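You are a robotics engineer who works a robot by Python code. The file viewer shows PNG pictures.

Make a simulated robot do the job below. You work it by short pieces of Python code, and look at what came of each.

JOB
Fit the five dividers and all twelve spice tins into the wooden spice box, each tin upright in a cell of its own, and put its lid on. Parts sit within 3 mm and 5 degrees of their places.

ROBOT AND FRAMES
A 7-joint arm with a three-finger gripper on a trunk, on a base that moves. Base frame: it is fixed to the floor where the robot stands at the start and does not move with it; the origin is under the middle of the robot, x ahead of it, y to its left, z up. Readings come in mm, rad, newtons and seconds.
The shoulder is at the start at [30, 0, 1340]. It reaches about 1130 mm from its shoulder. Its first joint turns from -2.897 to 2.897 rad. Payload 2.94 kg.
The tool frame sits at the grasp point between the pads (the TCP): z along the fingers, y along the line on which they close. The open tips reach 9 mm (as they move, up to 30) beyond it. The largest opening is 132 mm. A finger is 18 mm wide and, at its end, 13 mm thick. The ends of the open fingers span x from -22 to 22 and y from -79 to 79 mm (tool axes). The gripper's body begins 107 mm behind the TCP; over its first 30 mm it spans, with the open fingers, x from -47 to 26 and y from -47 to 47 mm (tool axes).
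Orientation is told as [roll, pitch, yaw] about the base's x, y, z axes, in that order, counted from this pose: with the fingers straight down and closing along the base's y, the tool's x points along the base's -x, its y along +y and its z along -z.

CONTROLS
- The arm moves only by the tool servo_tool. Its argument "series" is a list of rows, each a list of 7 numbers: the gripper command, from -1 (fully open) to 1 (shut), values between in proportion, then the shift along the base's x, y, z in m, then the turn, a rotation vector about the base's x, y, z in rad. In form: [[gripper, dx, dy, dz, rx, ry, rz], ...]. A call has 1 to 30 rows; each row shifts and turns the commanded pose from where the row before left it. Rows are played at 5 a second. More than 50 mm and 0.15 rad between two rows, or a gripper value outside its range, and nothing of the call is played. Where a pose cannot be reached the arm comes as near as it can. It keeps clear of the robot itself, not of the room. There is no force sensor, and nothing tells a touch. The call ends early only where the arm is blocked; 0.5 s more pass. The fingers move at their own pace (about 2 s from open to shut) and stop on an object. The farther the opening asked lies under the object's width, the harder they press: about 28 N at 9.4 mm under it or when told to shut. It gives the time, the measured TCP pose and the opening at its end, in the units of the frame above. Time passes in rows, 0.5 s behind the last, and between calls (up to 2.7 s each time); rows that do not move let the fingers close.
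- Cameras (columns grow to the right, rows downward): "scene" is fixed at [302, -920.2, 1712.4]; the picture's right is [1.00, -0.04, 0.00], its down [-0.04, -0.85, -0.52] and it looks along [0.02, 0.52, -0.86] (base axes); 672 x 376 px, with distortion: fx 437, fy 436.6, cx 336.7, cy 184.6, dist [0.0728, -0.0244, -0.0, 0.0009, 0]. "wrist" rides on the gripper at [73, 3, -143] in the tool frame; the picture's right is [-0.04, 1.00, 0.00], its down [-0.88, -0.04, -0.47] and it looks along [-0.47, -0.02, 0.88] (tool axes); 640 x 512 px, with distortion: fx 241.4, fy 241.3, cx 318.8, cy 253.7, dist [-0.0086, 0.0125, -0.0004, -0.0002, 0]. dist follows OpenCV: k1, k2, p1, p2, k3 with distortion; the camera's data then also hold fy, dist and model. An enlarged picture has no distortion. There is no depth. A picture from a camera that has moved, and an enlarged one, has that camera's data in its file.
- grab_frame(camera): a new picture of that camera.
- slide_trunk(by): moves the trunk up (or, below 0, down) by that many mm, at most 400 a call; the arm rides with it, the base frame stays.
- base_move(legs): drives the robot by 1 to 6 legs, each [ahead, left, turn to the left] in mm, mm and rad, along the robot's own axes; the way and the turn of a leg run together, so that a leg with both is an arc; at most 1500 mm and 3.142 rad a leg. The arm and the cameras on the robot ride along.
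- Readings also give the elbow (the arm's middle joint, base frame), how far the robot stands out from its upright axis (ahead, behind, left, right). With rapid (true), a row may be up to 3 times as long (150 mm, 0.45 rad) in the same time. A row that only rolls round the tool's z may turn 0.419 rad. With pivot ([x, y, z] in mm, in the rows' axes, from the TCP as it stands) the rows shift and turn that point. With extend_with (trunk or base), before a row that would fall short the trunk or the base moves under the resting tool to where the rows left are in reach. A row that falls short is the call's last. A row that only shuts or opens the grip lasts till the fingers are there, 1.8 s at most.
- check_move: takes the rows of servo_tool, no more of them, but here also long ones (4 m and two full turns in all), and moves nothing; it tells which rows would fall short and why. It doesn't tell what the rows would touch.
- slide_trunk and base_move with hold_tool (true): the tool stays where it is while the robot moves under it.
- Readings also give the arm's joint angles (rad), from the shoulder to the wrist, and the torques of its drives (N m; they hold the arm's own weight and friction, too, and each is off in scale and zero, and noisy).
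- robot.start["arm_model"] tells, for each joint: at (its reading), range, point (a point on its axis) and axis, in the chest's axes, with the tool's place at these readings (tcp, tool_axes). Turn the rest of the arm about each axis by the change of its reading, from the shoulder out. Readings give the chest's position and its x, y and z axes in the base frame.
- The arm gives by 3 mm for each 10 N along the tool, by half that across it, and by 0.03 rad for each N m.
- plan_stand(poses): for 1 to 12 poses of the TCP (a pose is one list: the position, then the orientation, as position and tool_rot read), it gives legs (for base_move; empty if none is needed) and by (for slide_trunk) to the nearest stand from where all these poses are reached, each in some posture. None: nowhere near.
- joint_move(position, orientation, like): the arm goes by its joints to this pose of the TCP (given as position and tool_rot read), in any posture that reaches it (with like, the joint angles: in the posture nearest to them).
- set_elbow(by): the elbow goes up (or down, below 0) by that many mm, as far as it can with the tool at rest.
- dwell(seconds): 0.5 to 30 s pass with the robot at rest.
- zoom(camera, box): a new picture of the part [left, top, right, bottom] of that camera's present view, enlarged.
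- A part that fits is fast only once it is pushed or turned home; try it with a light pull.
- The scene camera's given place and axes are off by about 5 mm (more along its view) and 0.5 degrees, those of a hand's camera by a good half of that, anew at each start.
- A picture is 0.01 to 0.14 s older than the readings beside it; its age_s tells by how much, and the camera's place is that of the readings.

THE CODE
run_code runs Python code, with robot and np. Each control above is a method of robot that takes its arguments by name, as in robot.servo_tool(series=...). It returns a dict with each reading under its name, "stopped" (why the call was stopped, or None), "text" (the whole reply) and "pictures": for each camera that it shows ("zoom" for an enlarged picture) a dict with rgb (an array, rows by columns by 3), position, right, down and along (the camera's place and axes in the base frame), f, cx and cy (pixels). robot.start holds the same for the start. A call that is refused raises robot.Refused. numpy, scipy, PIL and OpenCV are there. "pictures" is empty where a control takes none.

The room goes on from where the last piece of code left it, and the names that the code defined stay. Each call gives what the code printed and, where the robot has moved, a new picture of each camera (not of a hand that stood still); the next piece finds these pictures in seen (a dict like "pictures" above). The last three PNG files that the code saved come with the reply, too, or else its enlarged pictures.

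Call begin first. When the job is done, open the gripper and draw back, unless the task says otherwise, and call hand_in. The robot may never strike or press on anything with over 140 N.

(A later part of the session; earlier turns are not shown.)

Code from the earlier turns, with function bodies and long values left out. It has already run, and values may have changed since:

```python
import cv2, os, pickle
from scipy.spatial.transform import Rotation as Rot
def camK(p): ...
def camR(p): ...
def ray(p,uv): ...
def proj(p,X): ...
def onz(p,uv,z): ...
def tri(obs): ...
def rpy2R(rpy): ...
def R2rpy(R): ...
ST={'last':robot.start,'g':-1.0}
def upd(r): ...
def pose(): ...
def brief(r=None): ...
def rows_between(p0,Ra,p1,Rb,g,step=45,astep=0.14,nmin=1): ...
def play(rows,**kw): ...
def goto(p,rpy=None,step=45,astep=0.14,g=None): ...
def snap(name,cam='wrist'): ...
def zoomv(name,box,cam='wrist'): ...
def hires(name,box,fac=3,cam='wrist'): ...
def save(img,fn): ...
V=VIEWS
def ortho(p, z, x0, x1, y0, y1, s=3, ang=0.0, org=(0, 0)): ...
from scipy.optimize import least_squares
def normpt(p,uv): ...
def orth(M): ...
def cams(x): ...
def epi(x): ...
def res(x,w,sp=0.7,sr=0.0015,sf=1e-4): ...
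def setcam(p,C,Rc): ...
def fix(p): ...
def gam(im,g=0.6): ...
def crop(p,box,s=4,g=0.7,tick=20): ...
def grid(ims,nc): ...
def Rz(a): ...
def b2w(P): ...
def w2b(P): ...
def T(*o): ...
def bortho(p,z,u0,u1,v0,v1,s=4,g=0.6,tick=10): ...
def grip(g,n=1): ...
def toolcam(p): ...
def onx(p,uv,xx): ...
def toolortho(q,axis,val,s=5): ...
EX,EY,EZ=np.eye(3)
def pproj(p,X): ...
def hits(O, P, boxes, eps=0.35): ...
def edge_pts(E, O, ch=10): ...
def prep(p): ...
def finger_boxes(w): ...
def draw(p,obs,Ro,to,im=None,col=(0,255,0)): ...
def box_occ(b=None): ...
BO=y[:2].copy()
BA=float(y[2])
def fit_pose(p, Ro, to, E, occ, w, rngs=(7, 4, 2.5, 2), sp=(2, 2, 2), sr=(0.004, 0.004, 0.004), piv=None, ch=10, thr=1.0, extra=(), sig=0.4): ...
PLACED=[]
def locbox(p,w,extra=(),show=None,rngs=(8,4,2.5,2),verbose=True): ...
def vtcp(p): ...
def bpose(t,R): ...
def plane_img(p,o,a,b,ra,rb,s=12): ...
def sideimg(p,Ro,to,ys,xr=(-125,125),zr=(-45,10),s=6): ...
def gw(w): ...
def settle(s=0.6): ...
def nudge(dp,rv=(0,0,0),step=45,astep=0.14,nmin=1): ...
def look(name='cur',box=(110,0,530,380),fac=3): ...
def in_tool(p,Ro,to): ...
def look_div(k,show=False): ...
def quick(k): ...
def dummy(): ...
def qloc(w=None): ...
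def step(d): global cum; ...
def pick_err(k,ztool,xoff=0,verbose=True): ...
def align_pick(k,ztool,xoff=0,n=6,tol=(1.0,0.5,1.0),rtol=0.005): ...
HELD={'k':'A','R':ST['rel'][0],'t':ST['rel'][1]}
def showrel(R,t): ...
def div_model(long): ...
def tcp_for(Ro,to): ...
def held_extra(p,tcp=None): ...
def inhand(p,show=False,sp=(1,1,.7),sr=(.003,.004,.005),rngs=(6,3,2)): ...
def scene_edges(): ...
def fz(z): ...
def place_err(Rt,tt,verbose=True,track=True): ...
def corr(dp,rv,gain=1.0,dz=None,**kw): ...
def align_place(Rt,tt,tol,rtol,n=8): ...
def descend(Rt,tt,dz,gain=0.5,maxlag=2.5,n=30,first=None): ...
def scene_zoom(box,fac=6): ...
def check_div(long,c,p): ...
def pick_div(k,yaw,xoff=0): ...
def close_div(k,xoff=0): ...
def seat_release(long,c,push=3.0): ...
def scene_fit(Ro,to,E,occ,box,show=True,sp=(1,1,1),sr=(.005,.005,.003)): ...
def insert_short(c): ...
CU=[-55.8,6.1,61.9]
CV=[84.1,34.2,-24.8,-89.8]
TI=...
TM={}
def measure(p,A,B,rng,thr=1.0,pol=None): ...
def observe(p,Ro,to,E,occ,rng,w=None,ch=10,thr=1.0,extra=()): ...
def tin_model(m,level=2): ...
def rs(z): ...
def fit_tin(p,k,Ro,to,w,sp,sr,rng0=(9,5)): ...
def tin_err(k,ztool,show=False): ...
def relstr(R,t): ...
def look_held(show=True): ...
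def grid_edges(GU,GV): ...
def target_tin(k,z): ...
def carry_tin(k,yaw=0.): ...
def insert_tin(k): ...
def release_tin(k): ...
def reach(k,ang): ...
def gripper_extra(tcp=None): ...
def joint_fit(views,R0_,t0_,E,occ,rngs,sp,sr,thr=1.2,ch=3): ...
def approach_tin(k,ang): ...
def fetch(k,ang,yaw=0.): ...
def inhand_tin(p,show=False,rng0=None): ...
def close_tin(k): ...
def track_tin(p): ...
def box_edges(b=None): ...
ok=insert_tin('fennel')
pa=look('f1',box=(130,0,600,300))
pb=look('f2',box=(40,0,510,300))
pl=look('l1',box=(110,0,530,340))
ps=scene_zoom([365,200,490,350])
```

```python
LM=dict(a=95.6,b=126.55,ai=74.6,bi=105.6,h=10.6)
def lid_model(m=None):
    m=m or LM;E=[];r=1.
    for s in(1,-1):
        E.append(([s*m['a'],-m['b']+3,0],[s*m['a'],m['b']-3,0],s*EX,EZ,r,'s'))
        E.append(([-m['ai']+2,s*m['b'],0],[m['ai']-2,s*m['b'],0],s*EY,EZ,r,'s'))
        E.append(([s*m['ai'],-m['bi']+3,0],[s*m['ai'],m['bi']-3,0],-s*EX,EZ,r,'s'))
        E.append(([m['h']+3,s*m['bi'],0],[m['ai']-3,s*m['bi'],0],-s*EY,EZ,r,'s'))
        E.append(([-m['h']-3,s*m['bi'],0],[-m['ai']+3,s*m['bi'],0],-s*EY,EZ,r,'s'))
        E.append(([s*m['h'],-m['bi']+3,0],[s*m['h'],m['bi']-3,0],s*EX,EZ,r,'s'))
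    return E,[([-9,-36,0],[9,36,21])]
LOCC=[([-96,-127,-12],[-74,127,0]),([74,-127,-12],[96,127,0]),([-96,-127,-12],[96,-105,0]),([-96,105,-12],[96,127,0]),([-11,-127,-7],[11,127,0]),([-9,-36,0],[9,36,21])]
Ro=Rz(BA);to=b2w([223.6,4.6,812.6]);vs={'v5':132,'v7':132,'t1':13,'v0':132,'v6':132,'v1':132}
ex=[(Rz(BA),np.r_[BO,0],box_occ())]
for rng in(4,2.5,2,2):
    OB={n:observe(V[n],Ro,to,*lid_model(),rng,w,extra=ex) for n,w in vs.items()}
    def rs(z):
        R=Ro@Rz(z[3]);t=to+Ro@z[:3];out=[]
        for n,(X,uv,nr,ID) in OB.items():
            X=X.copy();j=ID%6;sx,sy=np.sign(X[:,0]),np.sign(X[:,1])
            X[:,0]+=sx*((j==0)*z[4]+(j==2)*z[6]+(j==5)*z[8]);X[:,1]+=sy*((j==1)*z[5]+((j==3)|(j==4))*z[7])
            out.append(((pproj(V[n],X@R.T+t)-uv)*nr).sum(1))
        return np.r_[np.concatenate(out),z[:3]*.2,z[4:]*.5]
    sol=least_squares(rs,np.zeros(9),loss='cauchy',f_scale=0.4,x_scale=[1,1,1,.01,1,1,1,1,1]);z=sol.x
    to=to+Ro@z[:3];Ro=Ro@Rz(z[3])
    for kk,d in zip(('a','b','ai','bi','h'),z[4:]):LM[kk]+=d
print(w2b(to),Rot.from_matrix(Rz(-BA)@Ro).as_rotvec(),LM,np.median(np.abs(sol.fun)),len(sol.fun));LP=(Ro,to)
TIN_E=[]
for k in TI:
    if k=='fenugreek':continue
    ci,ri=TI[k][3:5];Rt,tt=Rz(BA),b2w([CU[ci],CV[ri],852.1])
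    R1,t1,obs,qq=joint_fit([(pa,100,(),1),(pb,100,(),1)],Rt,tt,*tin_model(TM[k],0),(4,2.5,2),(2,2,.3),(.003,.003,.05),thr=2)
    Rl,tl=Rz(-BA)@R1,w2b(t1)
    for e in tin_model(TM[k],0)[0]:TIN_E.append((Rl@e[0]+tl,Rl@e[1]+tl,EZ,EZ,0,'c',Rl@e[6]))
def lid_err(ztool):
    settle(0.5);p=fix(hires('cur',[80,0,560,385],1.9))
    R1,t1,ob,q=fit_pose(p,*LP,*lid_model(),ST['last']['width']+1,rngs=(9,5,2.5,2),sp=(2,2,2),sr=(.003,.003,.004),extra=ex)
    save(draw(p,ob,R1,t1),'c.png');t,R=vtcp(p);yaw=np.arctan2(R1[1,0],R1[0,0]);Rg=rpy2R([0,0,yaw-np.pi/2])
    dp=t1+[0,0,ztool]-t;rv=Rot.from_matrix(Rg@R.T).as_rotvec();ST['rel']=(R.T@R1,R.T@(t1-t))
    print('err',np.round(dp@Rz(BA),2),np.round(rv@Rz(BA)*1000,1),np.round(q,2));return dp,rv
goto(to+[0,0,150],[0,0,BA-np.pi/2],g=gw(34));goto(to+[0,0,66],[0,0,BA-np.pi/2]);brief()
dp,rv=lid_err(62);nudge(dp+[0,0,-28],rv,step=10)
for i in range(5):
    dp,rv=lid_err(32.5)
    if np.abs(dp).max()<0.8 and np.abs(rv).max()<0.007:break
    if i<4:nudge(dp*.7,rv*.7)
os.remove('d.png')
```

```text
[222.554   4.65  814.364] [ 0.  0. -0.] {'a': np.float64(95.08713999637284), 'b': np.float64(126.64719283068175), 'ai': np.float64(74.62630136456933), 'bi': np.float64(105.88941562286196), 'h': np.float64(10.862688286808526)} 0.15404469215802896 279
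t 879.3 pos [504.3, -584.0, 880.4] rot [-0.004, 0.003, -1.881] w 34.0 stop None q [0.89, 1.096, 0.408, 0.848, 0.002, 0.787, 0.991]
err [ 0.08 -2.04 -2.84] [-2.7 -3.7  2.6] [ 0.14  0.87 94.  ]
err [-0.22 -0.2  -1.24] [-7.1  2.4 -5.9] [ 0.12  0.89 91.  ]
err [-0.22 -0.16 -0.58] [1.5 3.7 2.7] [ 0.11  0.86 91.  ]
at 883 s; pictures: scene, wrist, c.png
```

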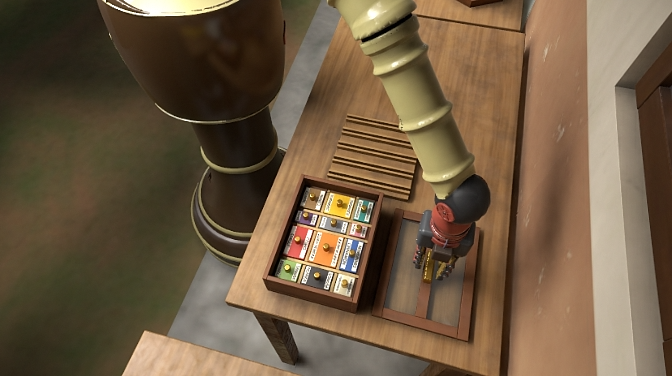

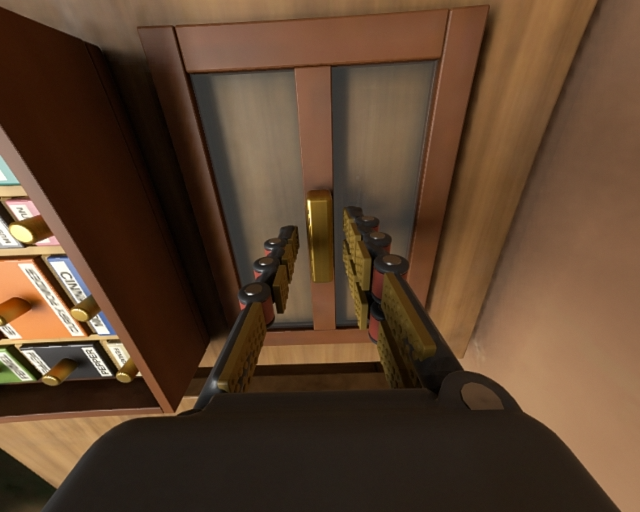

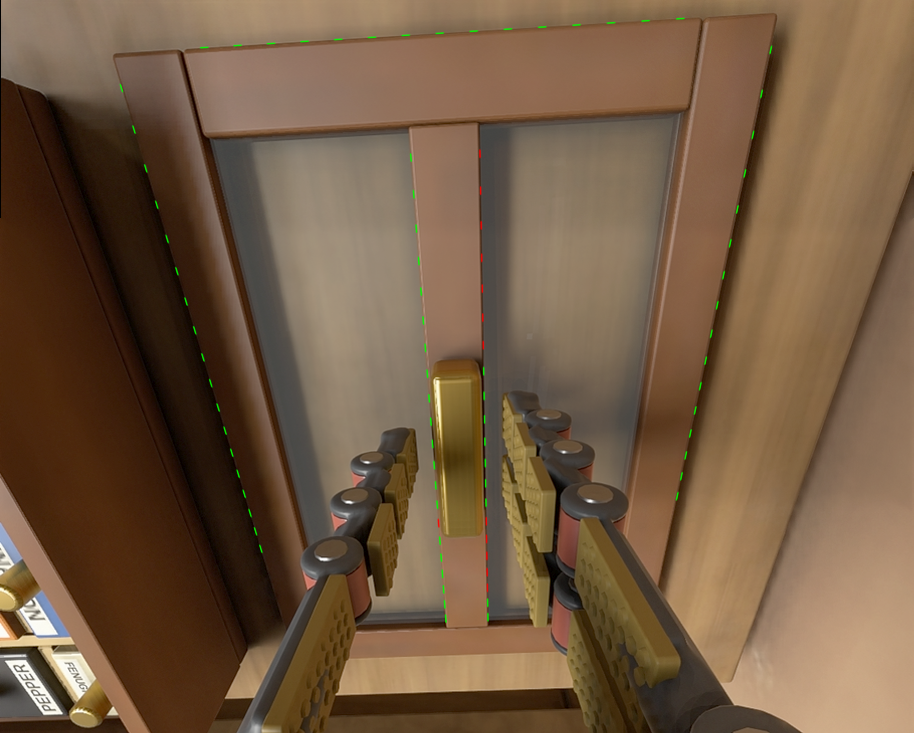

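```python
LM.update(a=95.6,b=126.55,h=10.65)
def lid_model(m=None):
    m=m or LM;E=[];r=1.
    for s in(1,-1):
        E.append(([s*m['a'],-m['b']+3,0],[s*m['a'],m['b']-3,0],s*EX,EZ,r,'s'))
        E.append(([-m['ai']+2,s*m['b'],0],[m['ai']-2,s*m['b'],0],s*EY,EZ,r,'s'))
        E.append(([s*m['h'],-m['bi']+3,0],[s*m['h'],m['bi']-3,0],s*EX,EZ,r,'s'))
        E.append(([-6,s*m['b'],0],[6,s*m['b'],0],s*EY,EZ,r,'s'))
    return E,[([-9,-36,0],[9,36,21])]
def inhand_lid(p,show=False,rngs=(4,2),sp=(.6,.6,.6),sr=(.004,.004,.004)):
    q=toolcam(p)
    R1,t1,ob,qq=fit_pose(q,HELD['R'],HELD['t'],*lid_model(),ST['last']['width']+2,rngs=rngs,sp=sp,sr=sr,ch=7,thr=1.2)
    if show: save(draw(q,ob,R1,t1),'c.png')
    return R1,t1,qq
def look_lid():
    p=look(box=(110,0,530,385),fac=2.4);R1,t1,qq=inhand_lid(p,True,(12,6,3,2),(2,2,2),(.02,.02,.02));HELD['R'],HELD['t']=R1,t1
    print('held',relstr(R1,t1),np.round(qq,2),ST['last']['width'])
HELD.clear();HELD.update(k='lid',R=ST['rel'][0],t=ST['rel'][1],fn=inhand_lid,occ=LOCC)
grip(gw(21),2);grip(gw(14),2);grip(1.0,3);look_lid()
nudge([0,0,20],step=5);look_lid()
```

```text
held (array([ 0.38, -0.32, 33.48]), array([-5.2,  6. , -0.5])) [  0.09   0.99 116.  ] 18.0
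held (array([ 0.39, -0.08, 33.51]), array([-1.8,  5.8, -0.9])) [  0.09   0.82 115.  ] 18.0
at 889 s; pictures: scene, wrist, c.png
```

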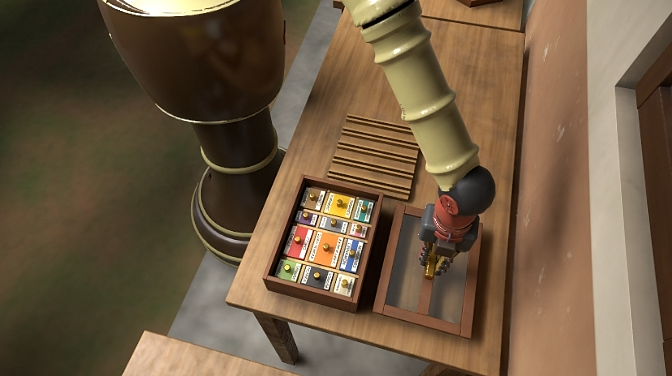

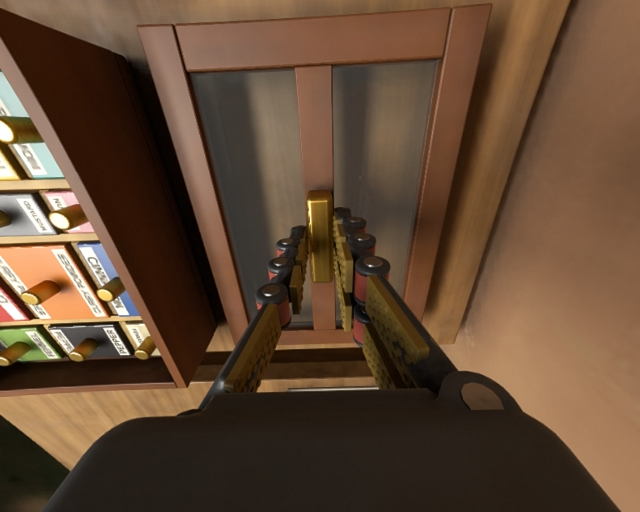

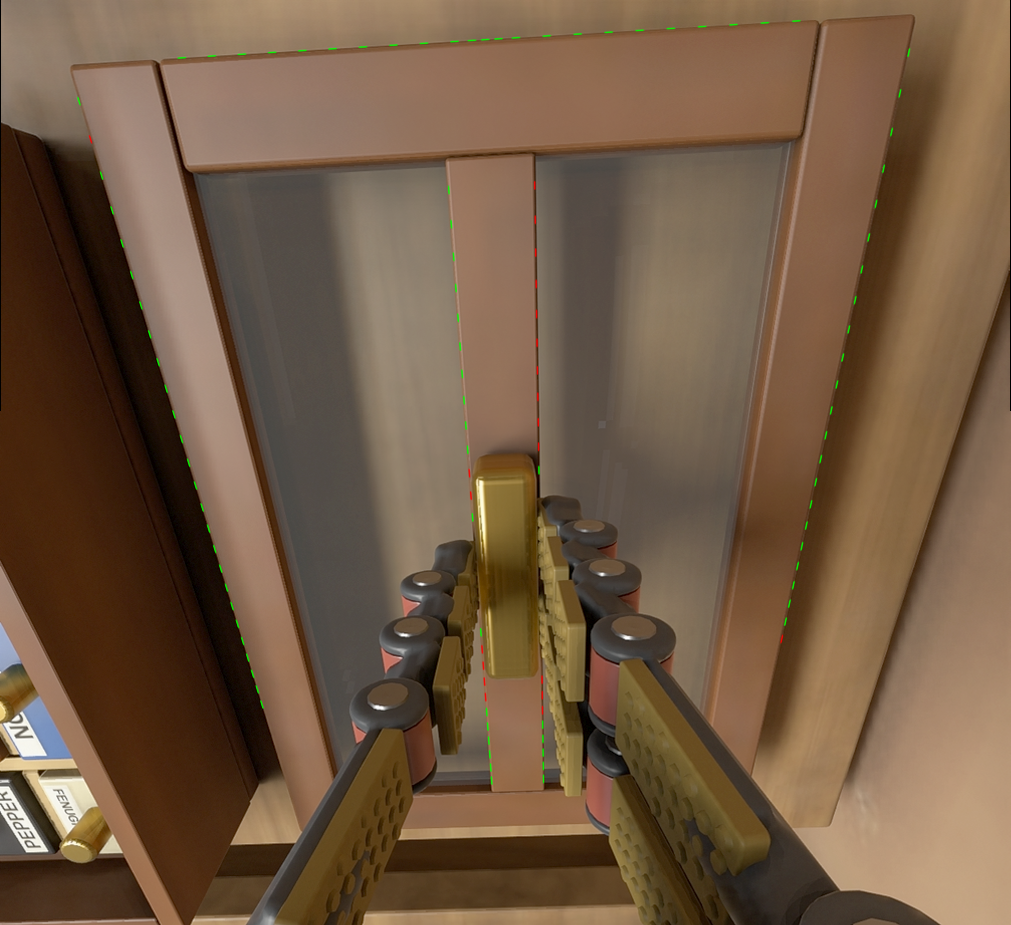

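```python
def finger_boxes(w):
    h=w/2
    return [([-11,-h-19,-60],[11,-h+.3,29]),([-24,h-.3,-60],[24,h+20,29]),([-12,-max(h+22,42),-110],[12,-min(h+3,22),-45]),([-24,min(h+3,22),-110],[24,max(h+22,42),-45]),([-50,-50,-140],[20,50,-102])]
_be2=box_edges
def box_edges(b=None): return _be2(b)+TIN_E
def target_lid(z): return Rz(BA),b2w([0,0,z])
nudge([0,0,90],step=20)
t,R=tcp_for(*target_lid(925));goto(t,R,step=20)
t,R=tcp_for(*target_lid(902));goto(t,R,step=10);look_lid()
def lid_scene(show=True):
    Ro,to=ST['obj'];ps=scene_zoom([258,165,392,315]);E,occ=lid_model()
    E=[e for i,e in enumerate(E) if i%4<2]
    R1,t1,ob,q=fit_pose(ps,Ro,to,E,occ,None,rngs=(4,2.5,2),sp=(1,1,.7),sr=(.003,.003,.004),ch=7,extra=gripper_extra(ST['vt']))
    print('scene delta',np.round((t1-to)@Rz(BA),2),np.round(Rot.from_matrix(R1@Ro.T).as_rotvec()@Rz(BA)*1000,1),np.round(q,2))
    save(draw(ps,ob,R1,t1),'d.png')
align_place(*target_lid(897),(.7,.7,1.5),(.005,.005,.005),n=5)
p=V['cur'];save(locbox(p,19,extra=held_extra(p),show=True),'c.png');lid_scene()
```

```text
held (array([ 0.62, -0.38, 34.06]), array([-1.8,  4.2, -1.5])) [  0.1    0.98 124.  ] 18.0
z 901.9 err [ 1.48 -0.1  -4.94] [ 1.7  3.1 -0.3] slip [ 0.01 -0.05 -0.07] [-0.9  0.2 -0.1] q[0.08 0.97] box [-0.6 -1.3  0.5]
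z 897.9 err [-0.22  0.54 -0.86] [ 1.5  2.1 -0.3] slip [-0.01 -0.01 -0.03] [-0.   0.9 -0.1] q[0.09 0.97] box [-1.7 -1.1  0.4]
loc: dC [ 0.015  0.042 -0.007] dr(mrad) [-0.18   0.066  0.011] q [  0.12   0.99 152.  ]
scene delta [-0.27  0.09  0.06] [-0.   0.1 -0.7] [ 0.02  1.   28.  ]
at 897 s; pictures: scene, wrist, c.png, d.png
```

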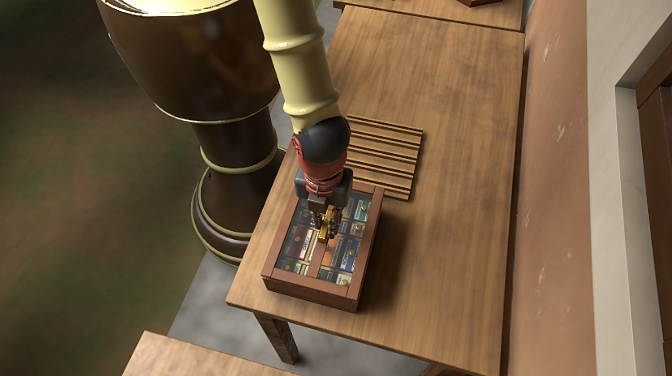

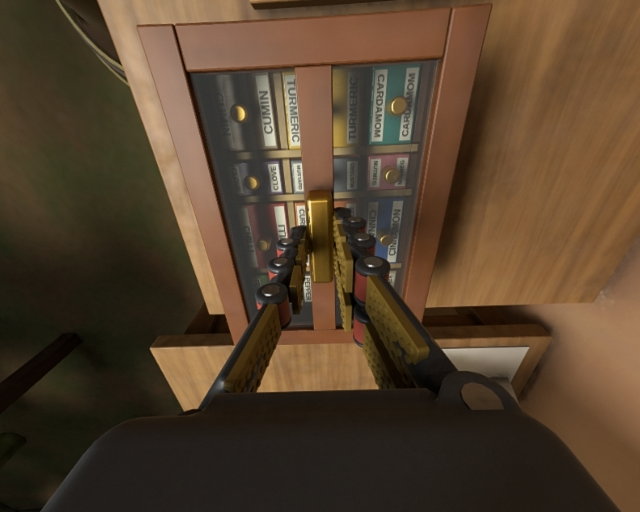

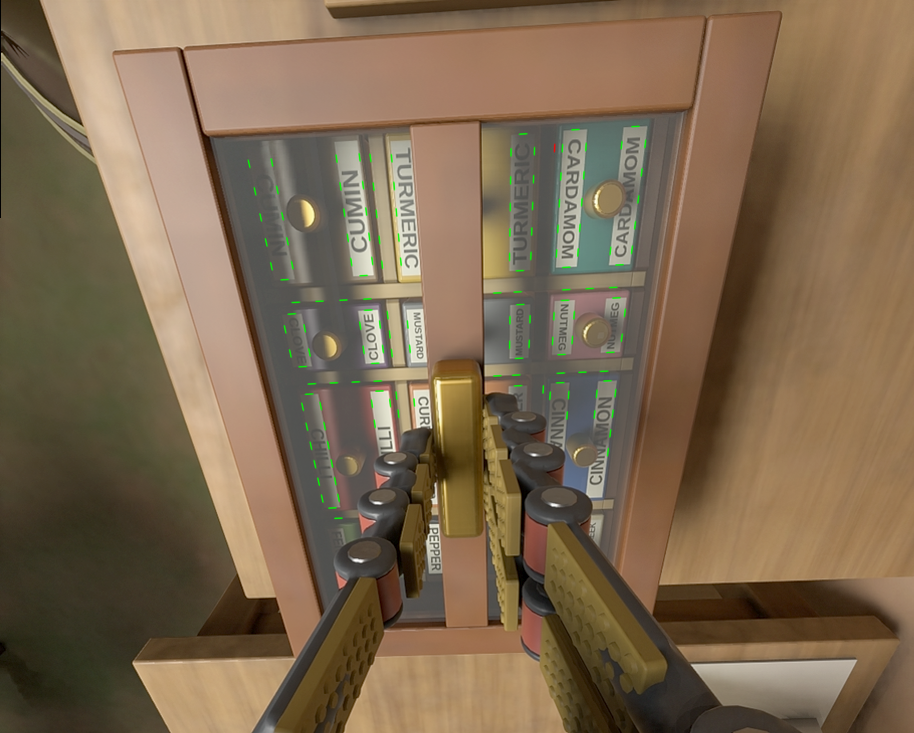

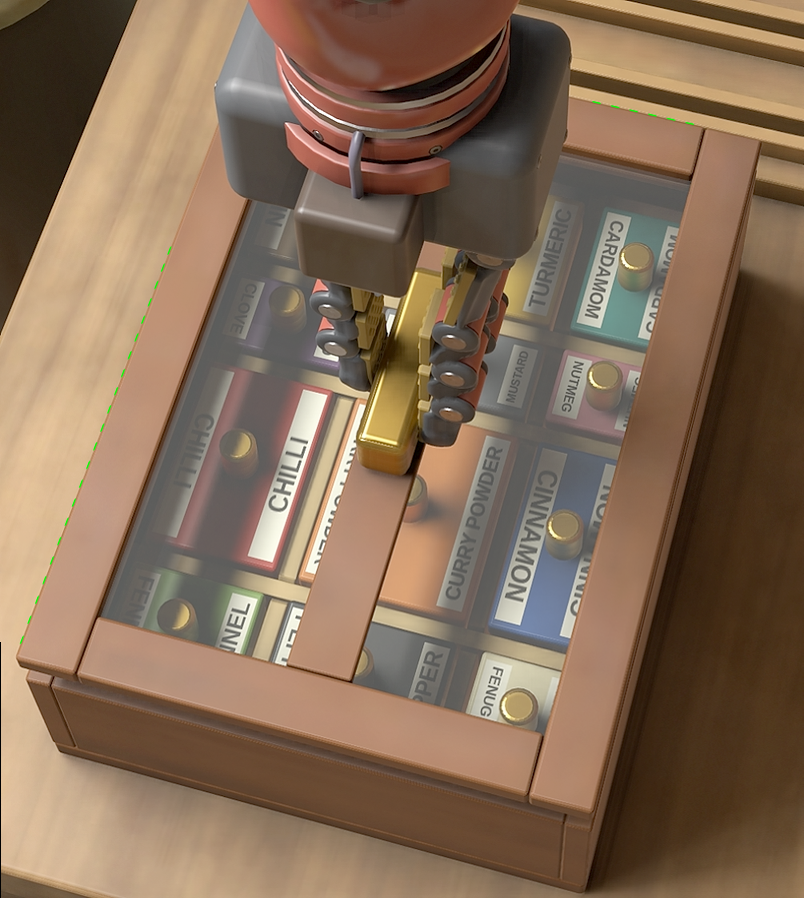

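```python
align_place(*target_lid(892.5),(.5,.5,1.2),(.005,.005,.004),n=6)
dp,rv=place_err(*target_lid(880));z0=ST['obj'][1][2];cmd=0
for i in range(10):
    corr(dp,rv,0.4,dz=-1.8);cmd-=1.8;dp,rv=place_err(*target_lid(880));lag=ST['obj'][1][2]-z0-cmd
    print('   lag %.1f'%lag,ST['last']['joint torques'][1:4])
    if lag>3:break
lid_scene();os.remove('c.png')
```

```text
z 897.9 err [-0.15  0.49 -5.44] [ 1.7  2.4 -0.3] slip [-0.01 -0.01 -0.03] [-0.   0.9 -0.1] q[0.08 0.97] box [-1.6 -1.1  0.4]
z 892.9 err [ 0.04  0.22 -0.4 ] [-0.1  0.2  0. ] slip [-0.02 -0.   -0.01] [ 0.   1.1 -0.1] q[0.08 0.98] box [ 0.3 -0.7  0.3]
z 892.9 err [  0.03   0.25 -12.87] [-0.4 -0.  -0. ] slip [-0.01 -0.   -0.01] [ 0.1  1.1 -0.1] q[0.07 0.98] box [ 0.3 -0.7  0.3]
z 891.0 err [  0.03   0.23 -11.  ] [1.1 0.8 0.2] slip [-0.01 -0.01 -0.06] [-0.3  0.3 -0.1] q[0.1  0.98] box [ 0.1  0.3 -0.4]
   lag -0.1 [-42.95, -18.16, -12.59]
z 889.6 err [ 0.22 -0.72 -9.57] [ 0.5  0.6 -0. ] slip [-0.   -0.   -0.07] [-0.2  0.3 -0.1] q[0.08 0.98] box [-0.9 -0.8 -0.9]
   lag 0.3 [-42.37, -17.99, -12.44]
z 888.1 err [ 1.    0.46 -8.12] [0.8 1.  0.1] slip [-0.03 -0.02 -0.09] [-0.2  0.3  0.1] q[0.08 0.97] box [-0.8 -1.3  1.6]
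   lag 0.7 [-42.94, -18.17, -12.83]
z 885.9 err [ 0.62 -0.02 -5.85] [1.1 1.  0. ] slip [-0.02  0.01 -0.08] [ 0.3  0.1 -0.1] q[0.08 0.96] box [-0.7 -1.2  0.1]
   lag 0.2 [-42.76, -17.56, -12.3]
z 885.2 err [ 0.59 -0.09 -5.21] [ 1.5  3.6 -0.2] slip [-0.02  0.02 -0.06] [-1.9 -0.8  0.1] q[0.08 0.96] box [-0.2 -1.5  0.3]
   lag 1.3 [-41.28, -16.7, -11.68]
z 885.2 err [ 0.6  -0.1  -5.21] [ 2.1  3.1 -0.1] slip [ 0.    0.1  -0.08] [-8.7  1.  -0. ] q[0.1  0.97] box [-0.2 -0.6 -0.1]
   lag 3.1 [-36.54, -16.58, -11.29]
scene delta [-0.16  0.62  0.2 ] [ 0.4 -0.  -0.3] [ 0.02  1.   27.  ]
at 905 s; pictures: scene, wrist, d.png
```

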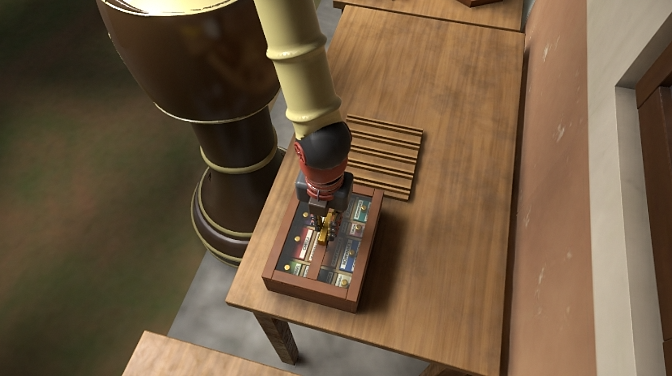

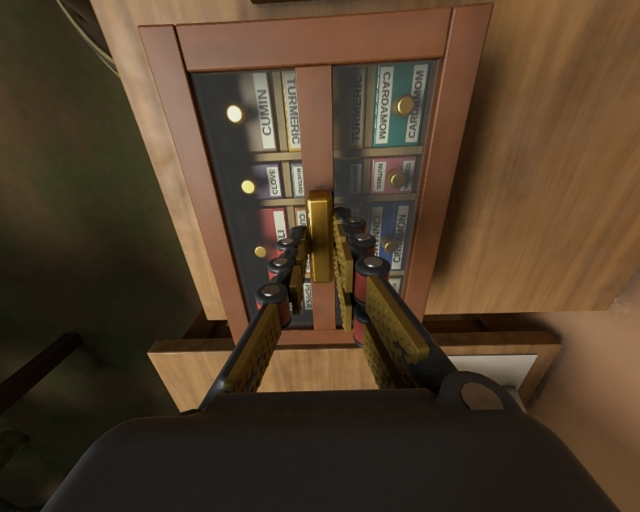

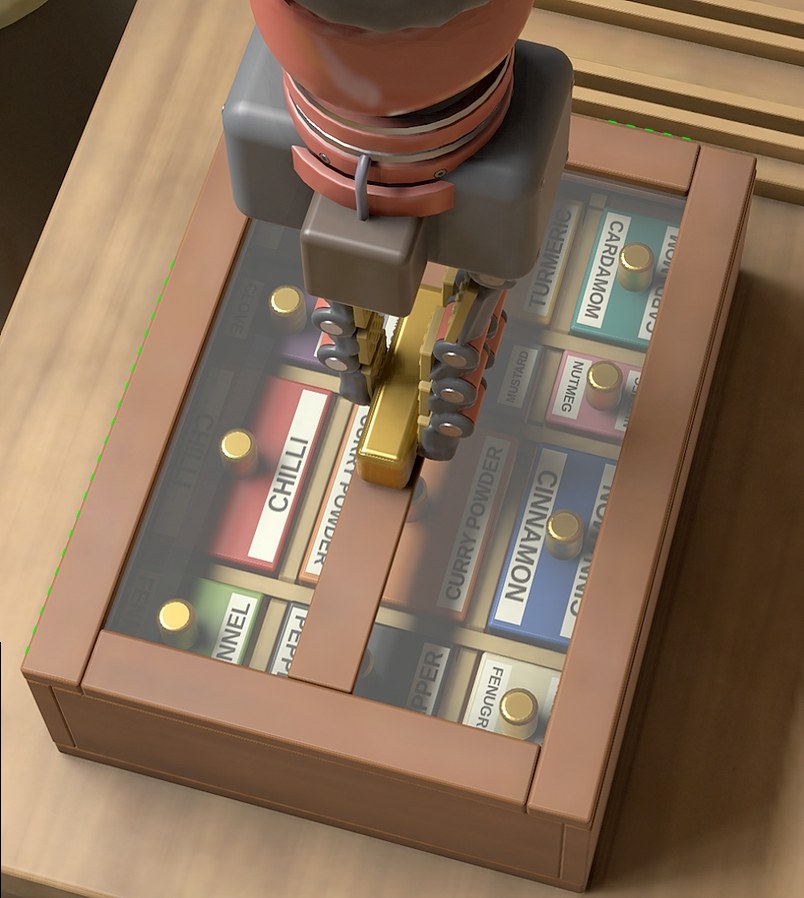

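```python
nudge([0,0,-3],step=1.5);place_err(*target_lid(885));print(ST['last']['joint torques'])
nudge([0,0,5.5],step=3);place_err(*target_lid(885))
grip(gw(32),3);nudge([0,0,30],step=10);nudge([0,0,70])
goto(b2w([40,215,975]),[0,0,BA-np.pi/2])
p1=look('s1',box=(150,130,430,300),fac=4)
goto(b2w([60,215,1000]),[0,0,BA-np.pi/2]);goto(b2w([200,60,1000]),[0,0,BA-np.pi*0.8]);goto(b2w([175,0,965]),[0,0,BA-np.pi]);brief()
p2=look('s2',box=(170,150,470,330),fac=4)
ps=scene_zoom([258,165,392,315]);save(gam(ps['rgb'],.8),'d.png')
save(grid([gam(p1['rgb'],.6),gam(p2['rgb'],.6)],1),'c.png')
```

```text
z 885.2 err [ 0.61 -0.08 -0.22] [ 2.1  3.1 -0.1] slip [ 0.01  0.11 -0.13] [-10.5   0.5   0. ] q[0.1  0.97] box [-0.2 -0.6 -0.1]
[0.69, -33.52, -14.66, -10.52, -0.39, -1.18, -0.05]
z 885.2 err [ 0.81 -1.23 -0.25] [ 1.7  2.9 -0.8] slip [ 0.02  0.12 -0.14] [-10.5   0.1  -0.1] q[0.1  0.98] box [-0.1 -0.4 -0.3]
t 920.0 pos [456.2, -575.0, 967.3] rot [-0.002, -0.005, 2.831] w 31.6 stop None q [0.934, 0.836, 0.476, 1.054, 0.0, 0.775, 2.517]
at 921 s; pictures: scene, wrist, d.png, c.png
```

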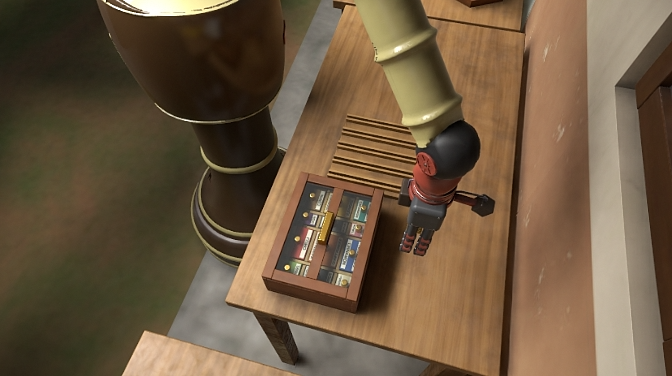

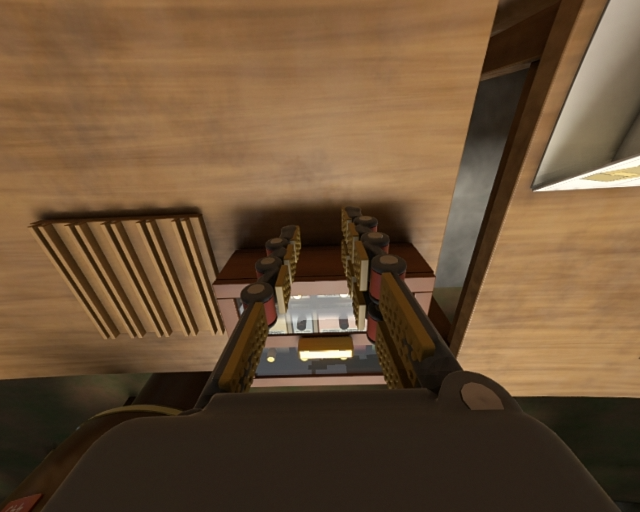

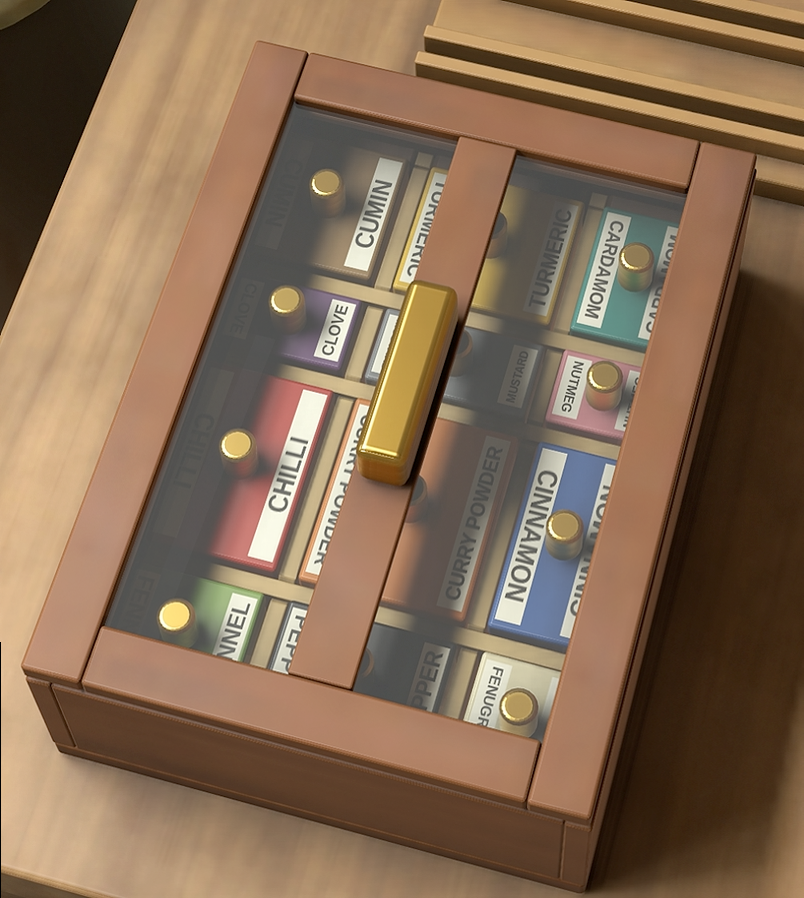

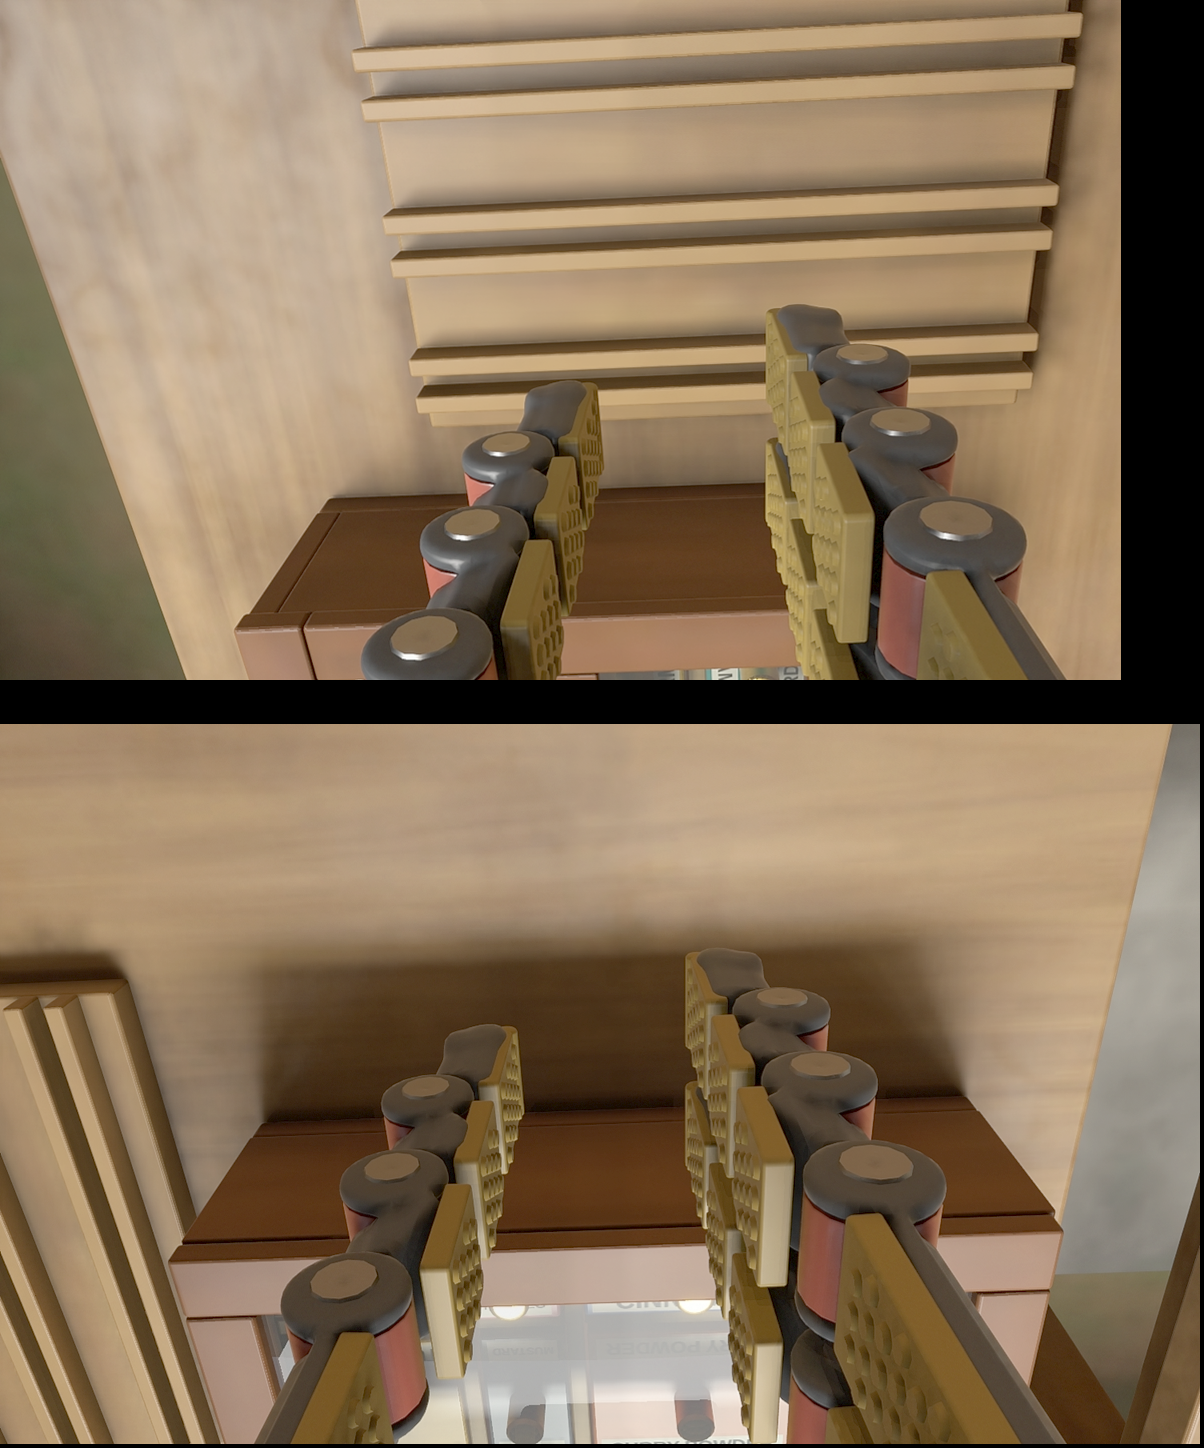

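```python
goto(b2w([120,0,1040]),[0,0,BA-np.pi*0.75],g=-1.0);goto(b2w([0,30,1040]),[0,0,BA-np.pi/2]);grip(-1.0,2)
p=look('fin',box=(130,0,520,300));Rt,tt=target_lid(885.2);locbox(p,132,extra=[(Rt,tt,LOCC)])
R1,t1,ob,q=fit_pose(p,Rt,tt,*lid_model(),132,rngs=(6,3,2),sp=(2,2,2),sr=(.02,.02,.02))
print('lid',np.round(w2b(t1),2),np.round(np.degrees(Rot.from_matrix(Rt.T@R1).as_rotvec()),2),q)
goto(b2w([100,300,1130]),[0,0,BA]);settle(2);brief();os.remove('c.png')
ps=scene_zoom([250,100,450,325],3);save(gam(ps['rgb'],.8),'d.png')
```

```text
loc: dC [ 0.045  1.209 -0.91 ] dr(mrad) [-1.19  -1.824  1.884] q [  0.12   0.99 232.  ]
lid [ -0.99   0.08 884.97] [ 0.29 -0.52  0.06] (0.14059741283175975, 0.8990825688073395, 109)
t 930.6 pos [476.9, -266.4, 1128.2] rot [-0.005, 0.009, -0.31] w 131.6 stop None q [0.538, 0.157, 0.613, 1.681, -0.007, 0.693, -0.222]
at 931 s; pictures: scene, wrist, d.png
```

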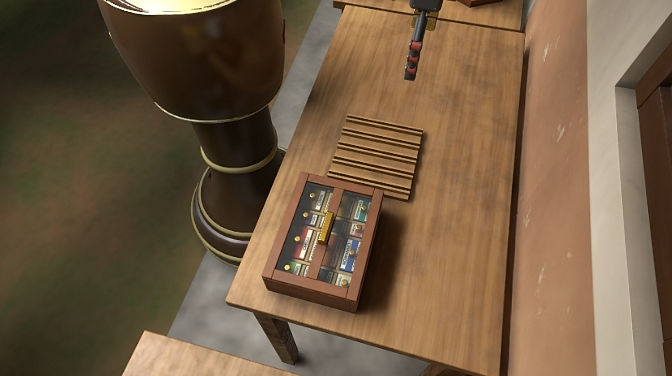

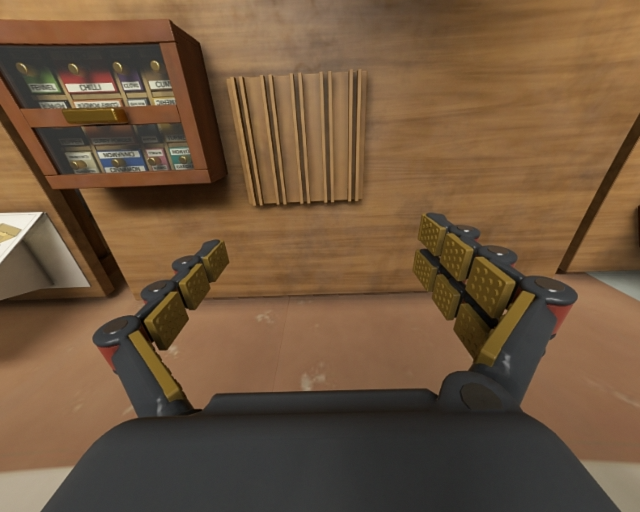

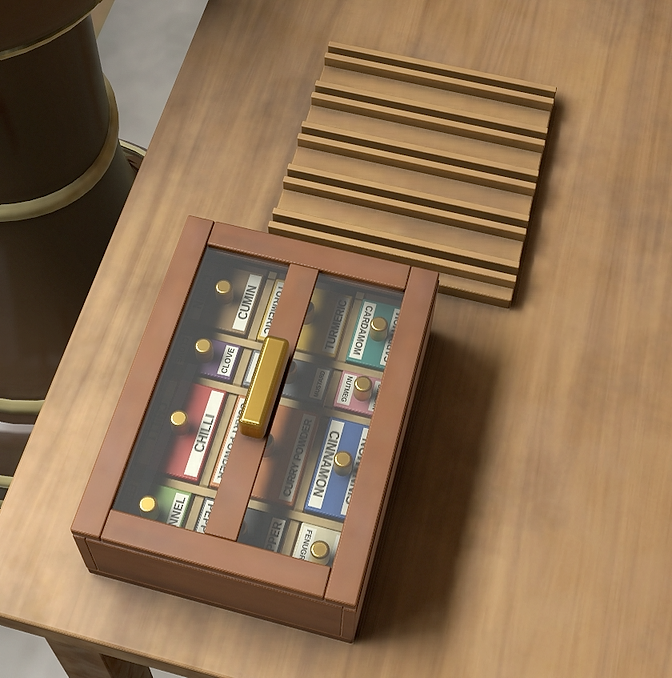

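Request:
hand_in()

```text
Handed in.
```

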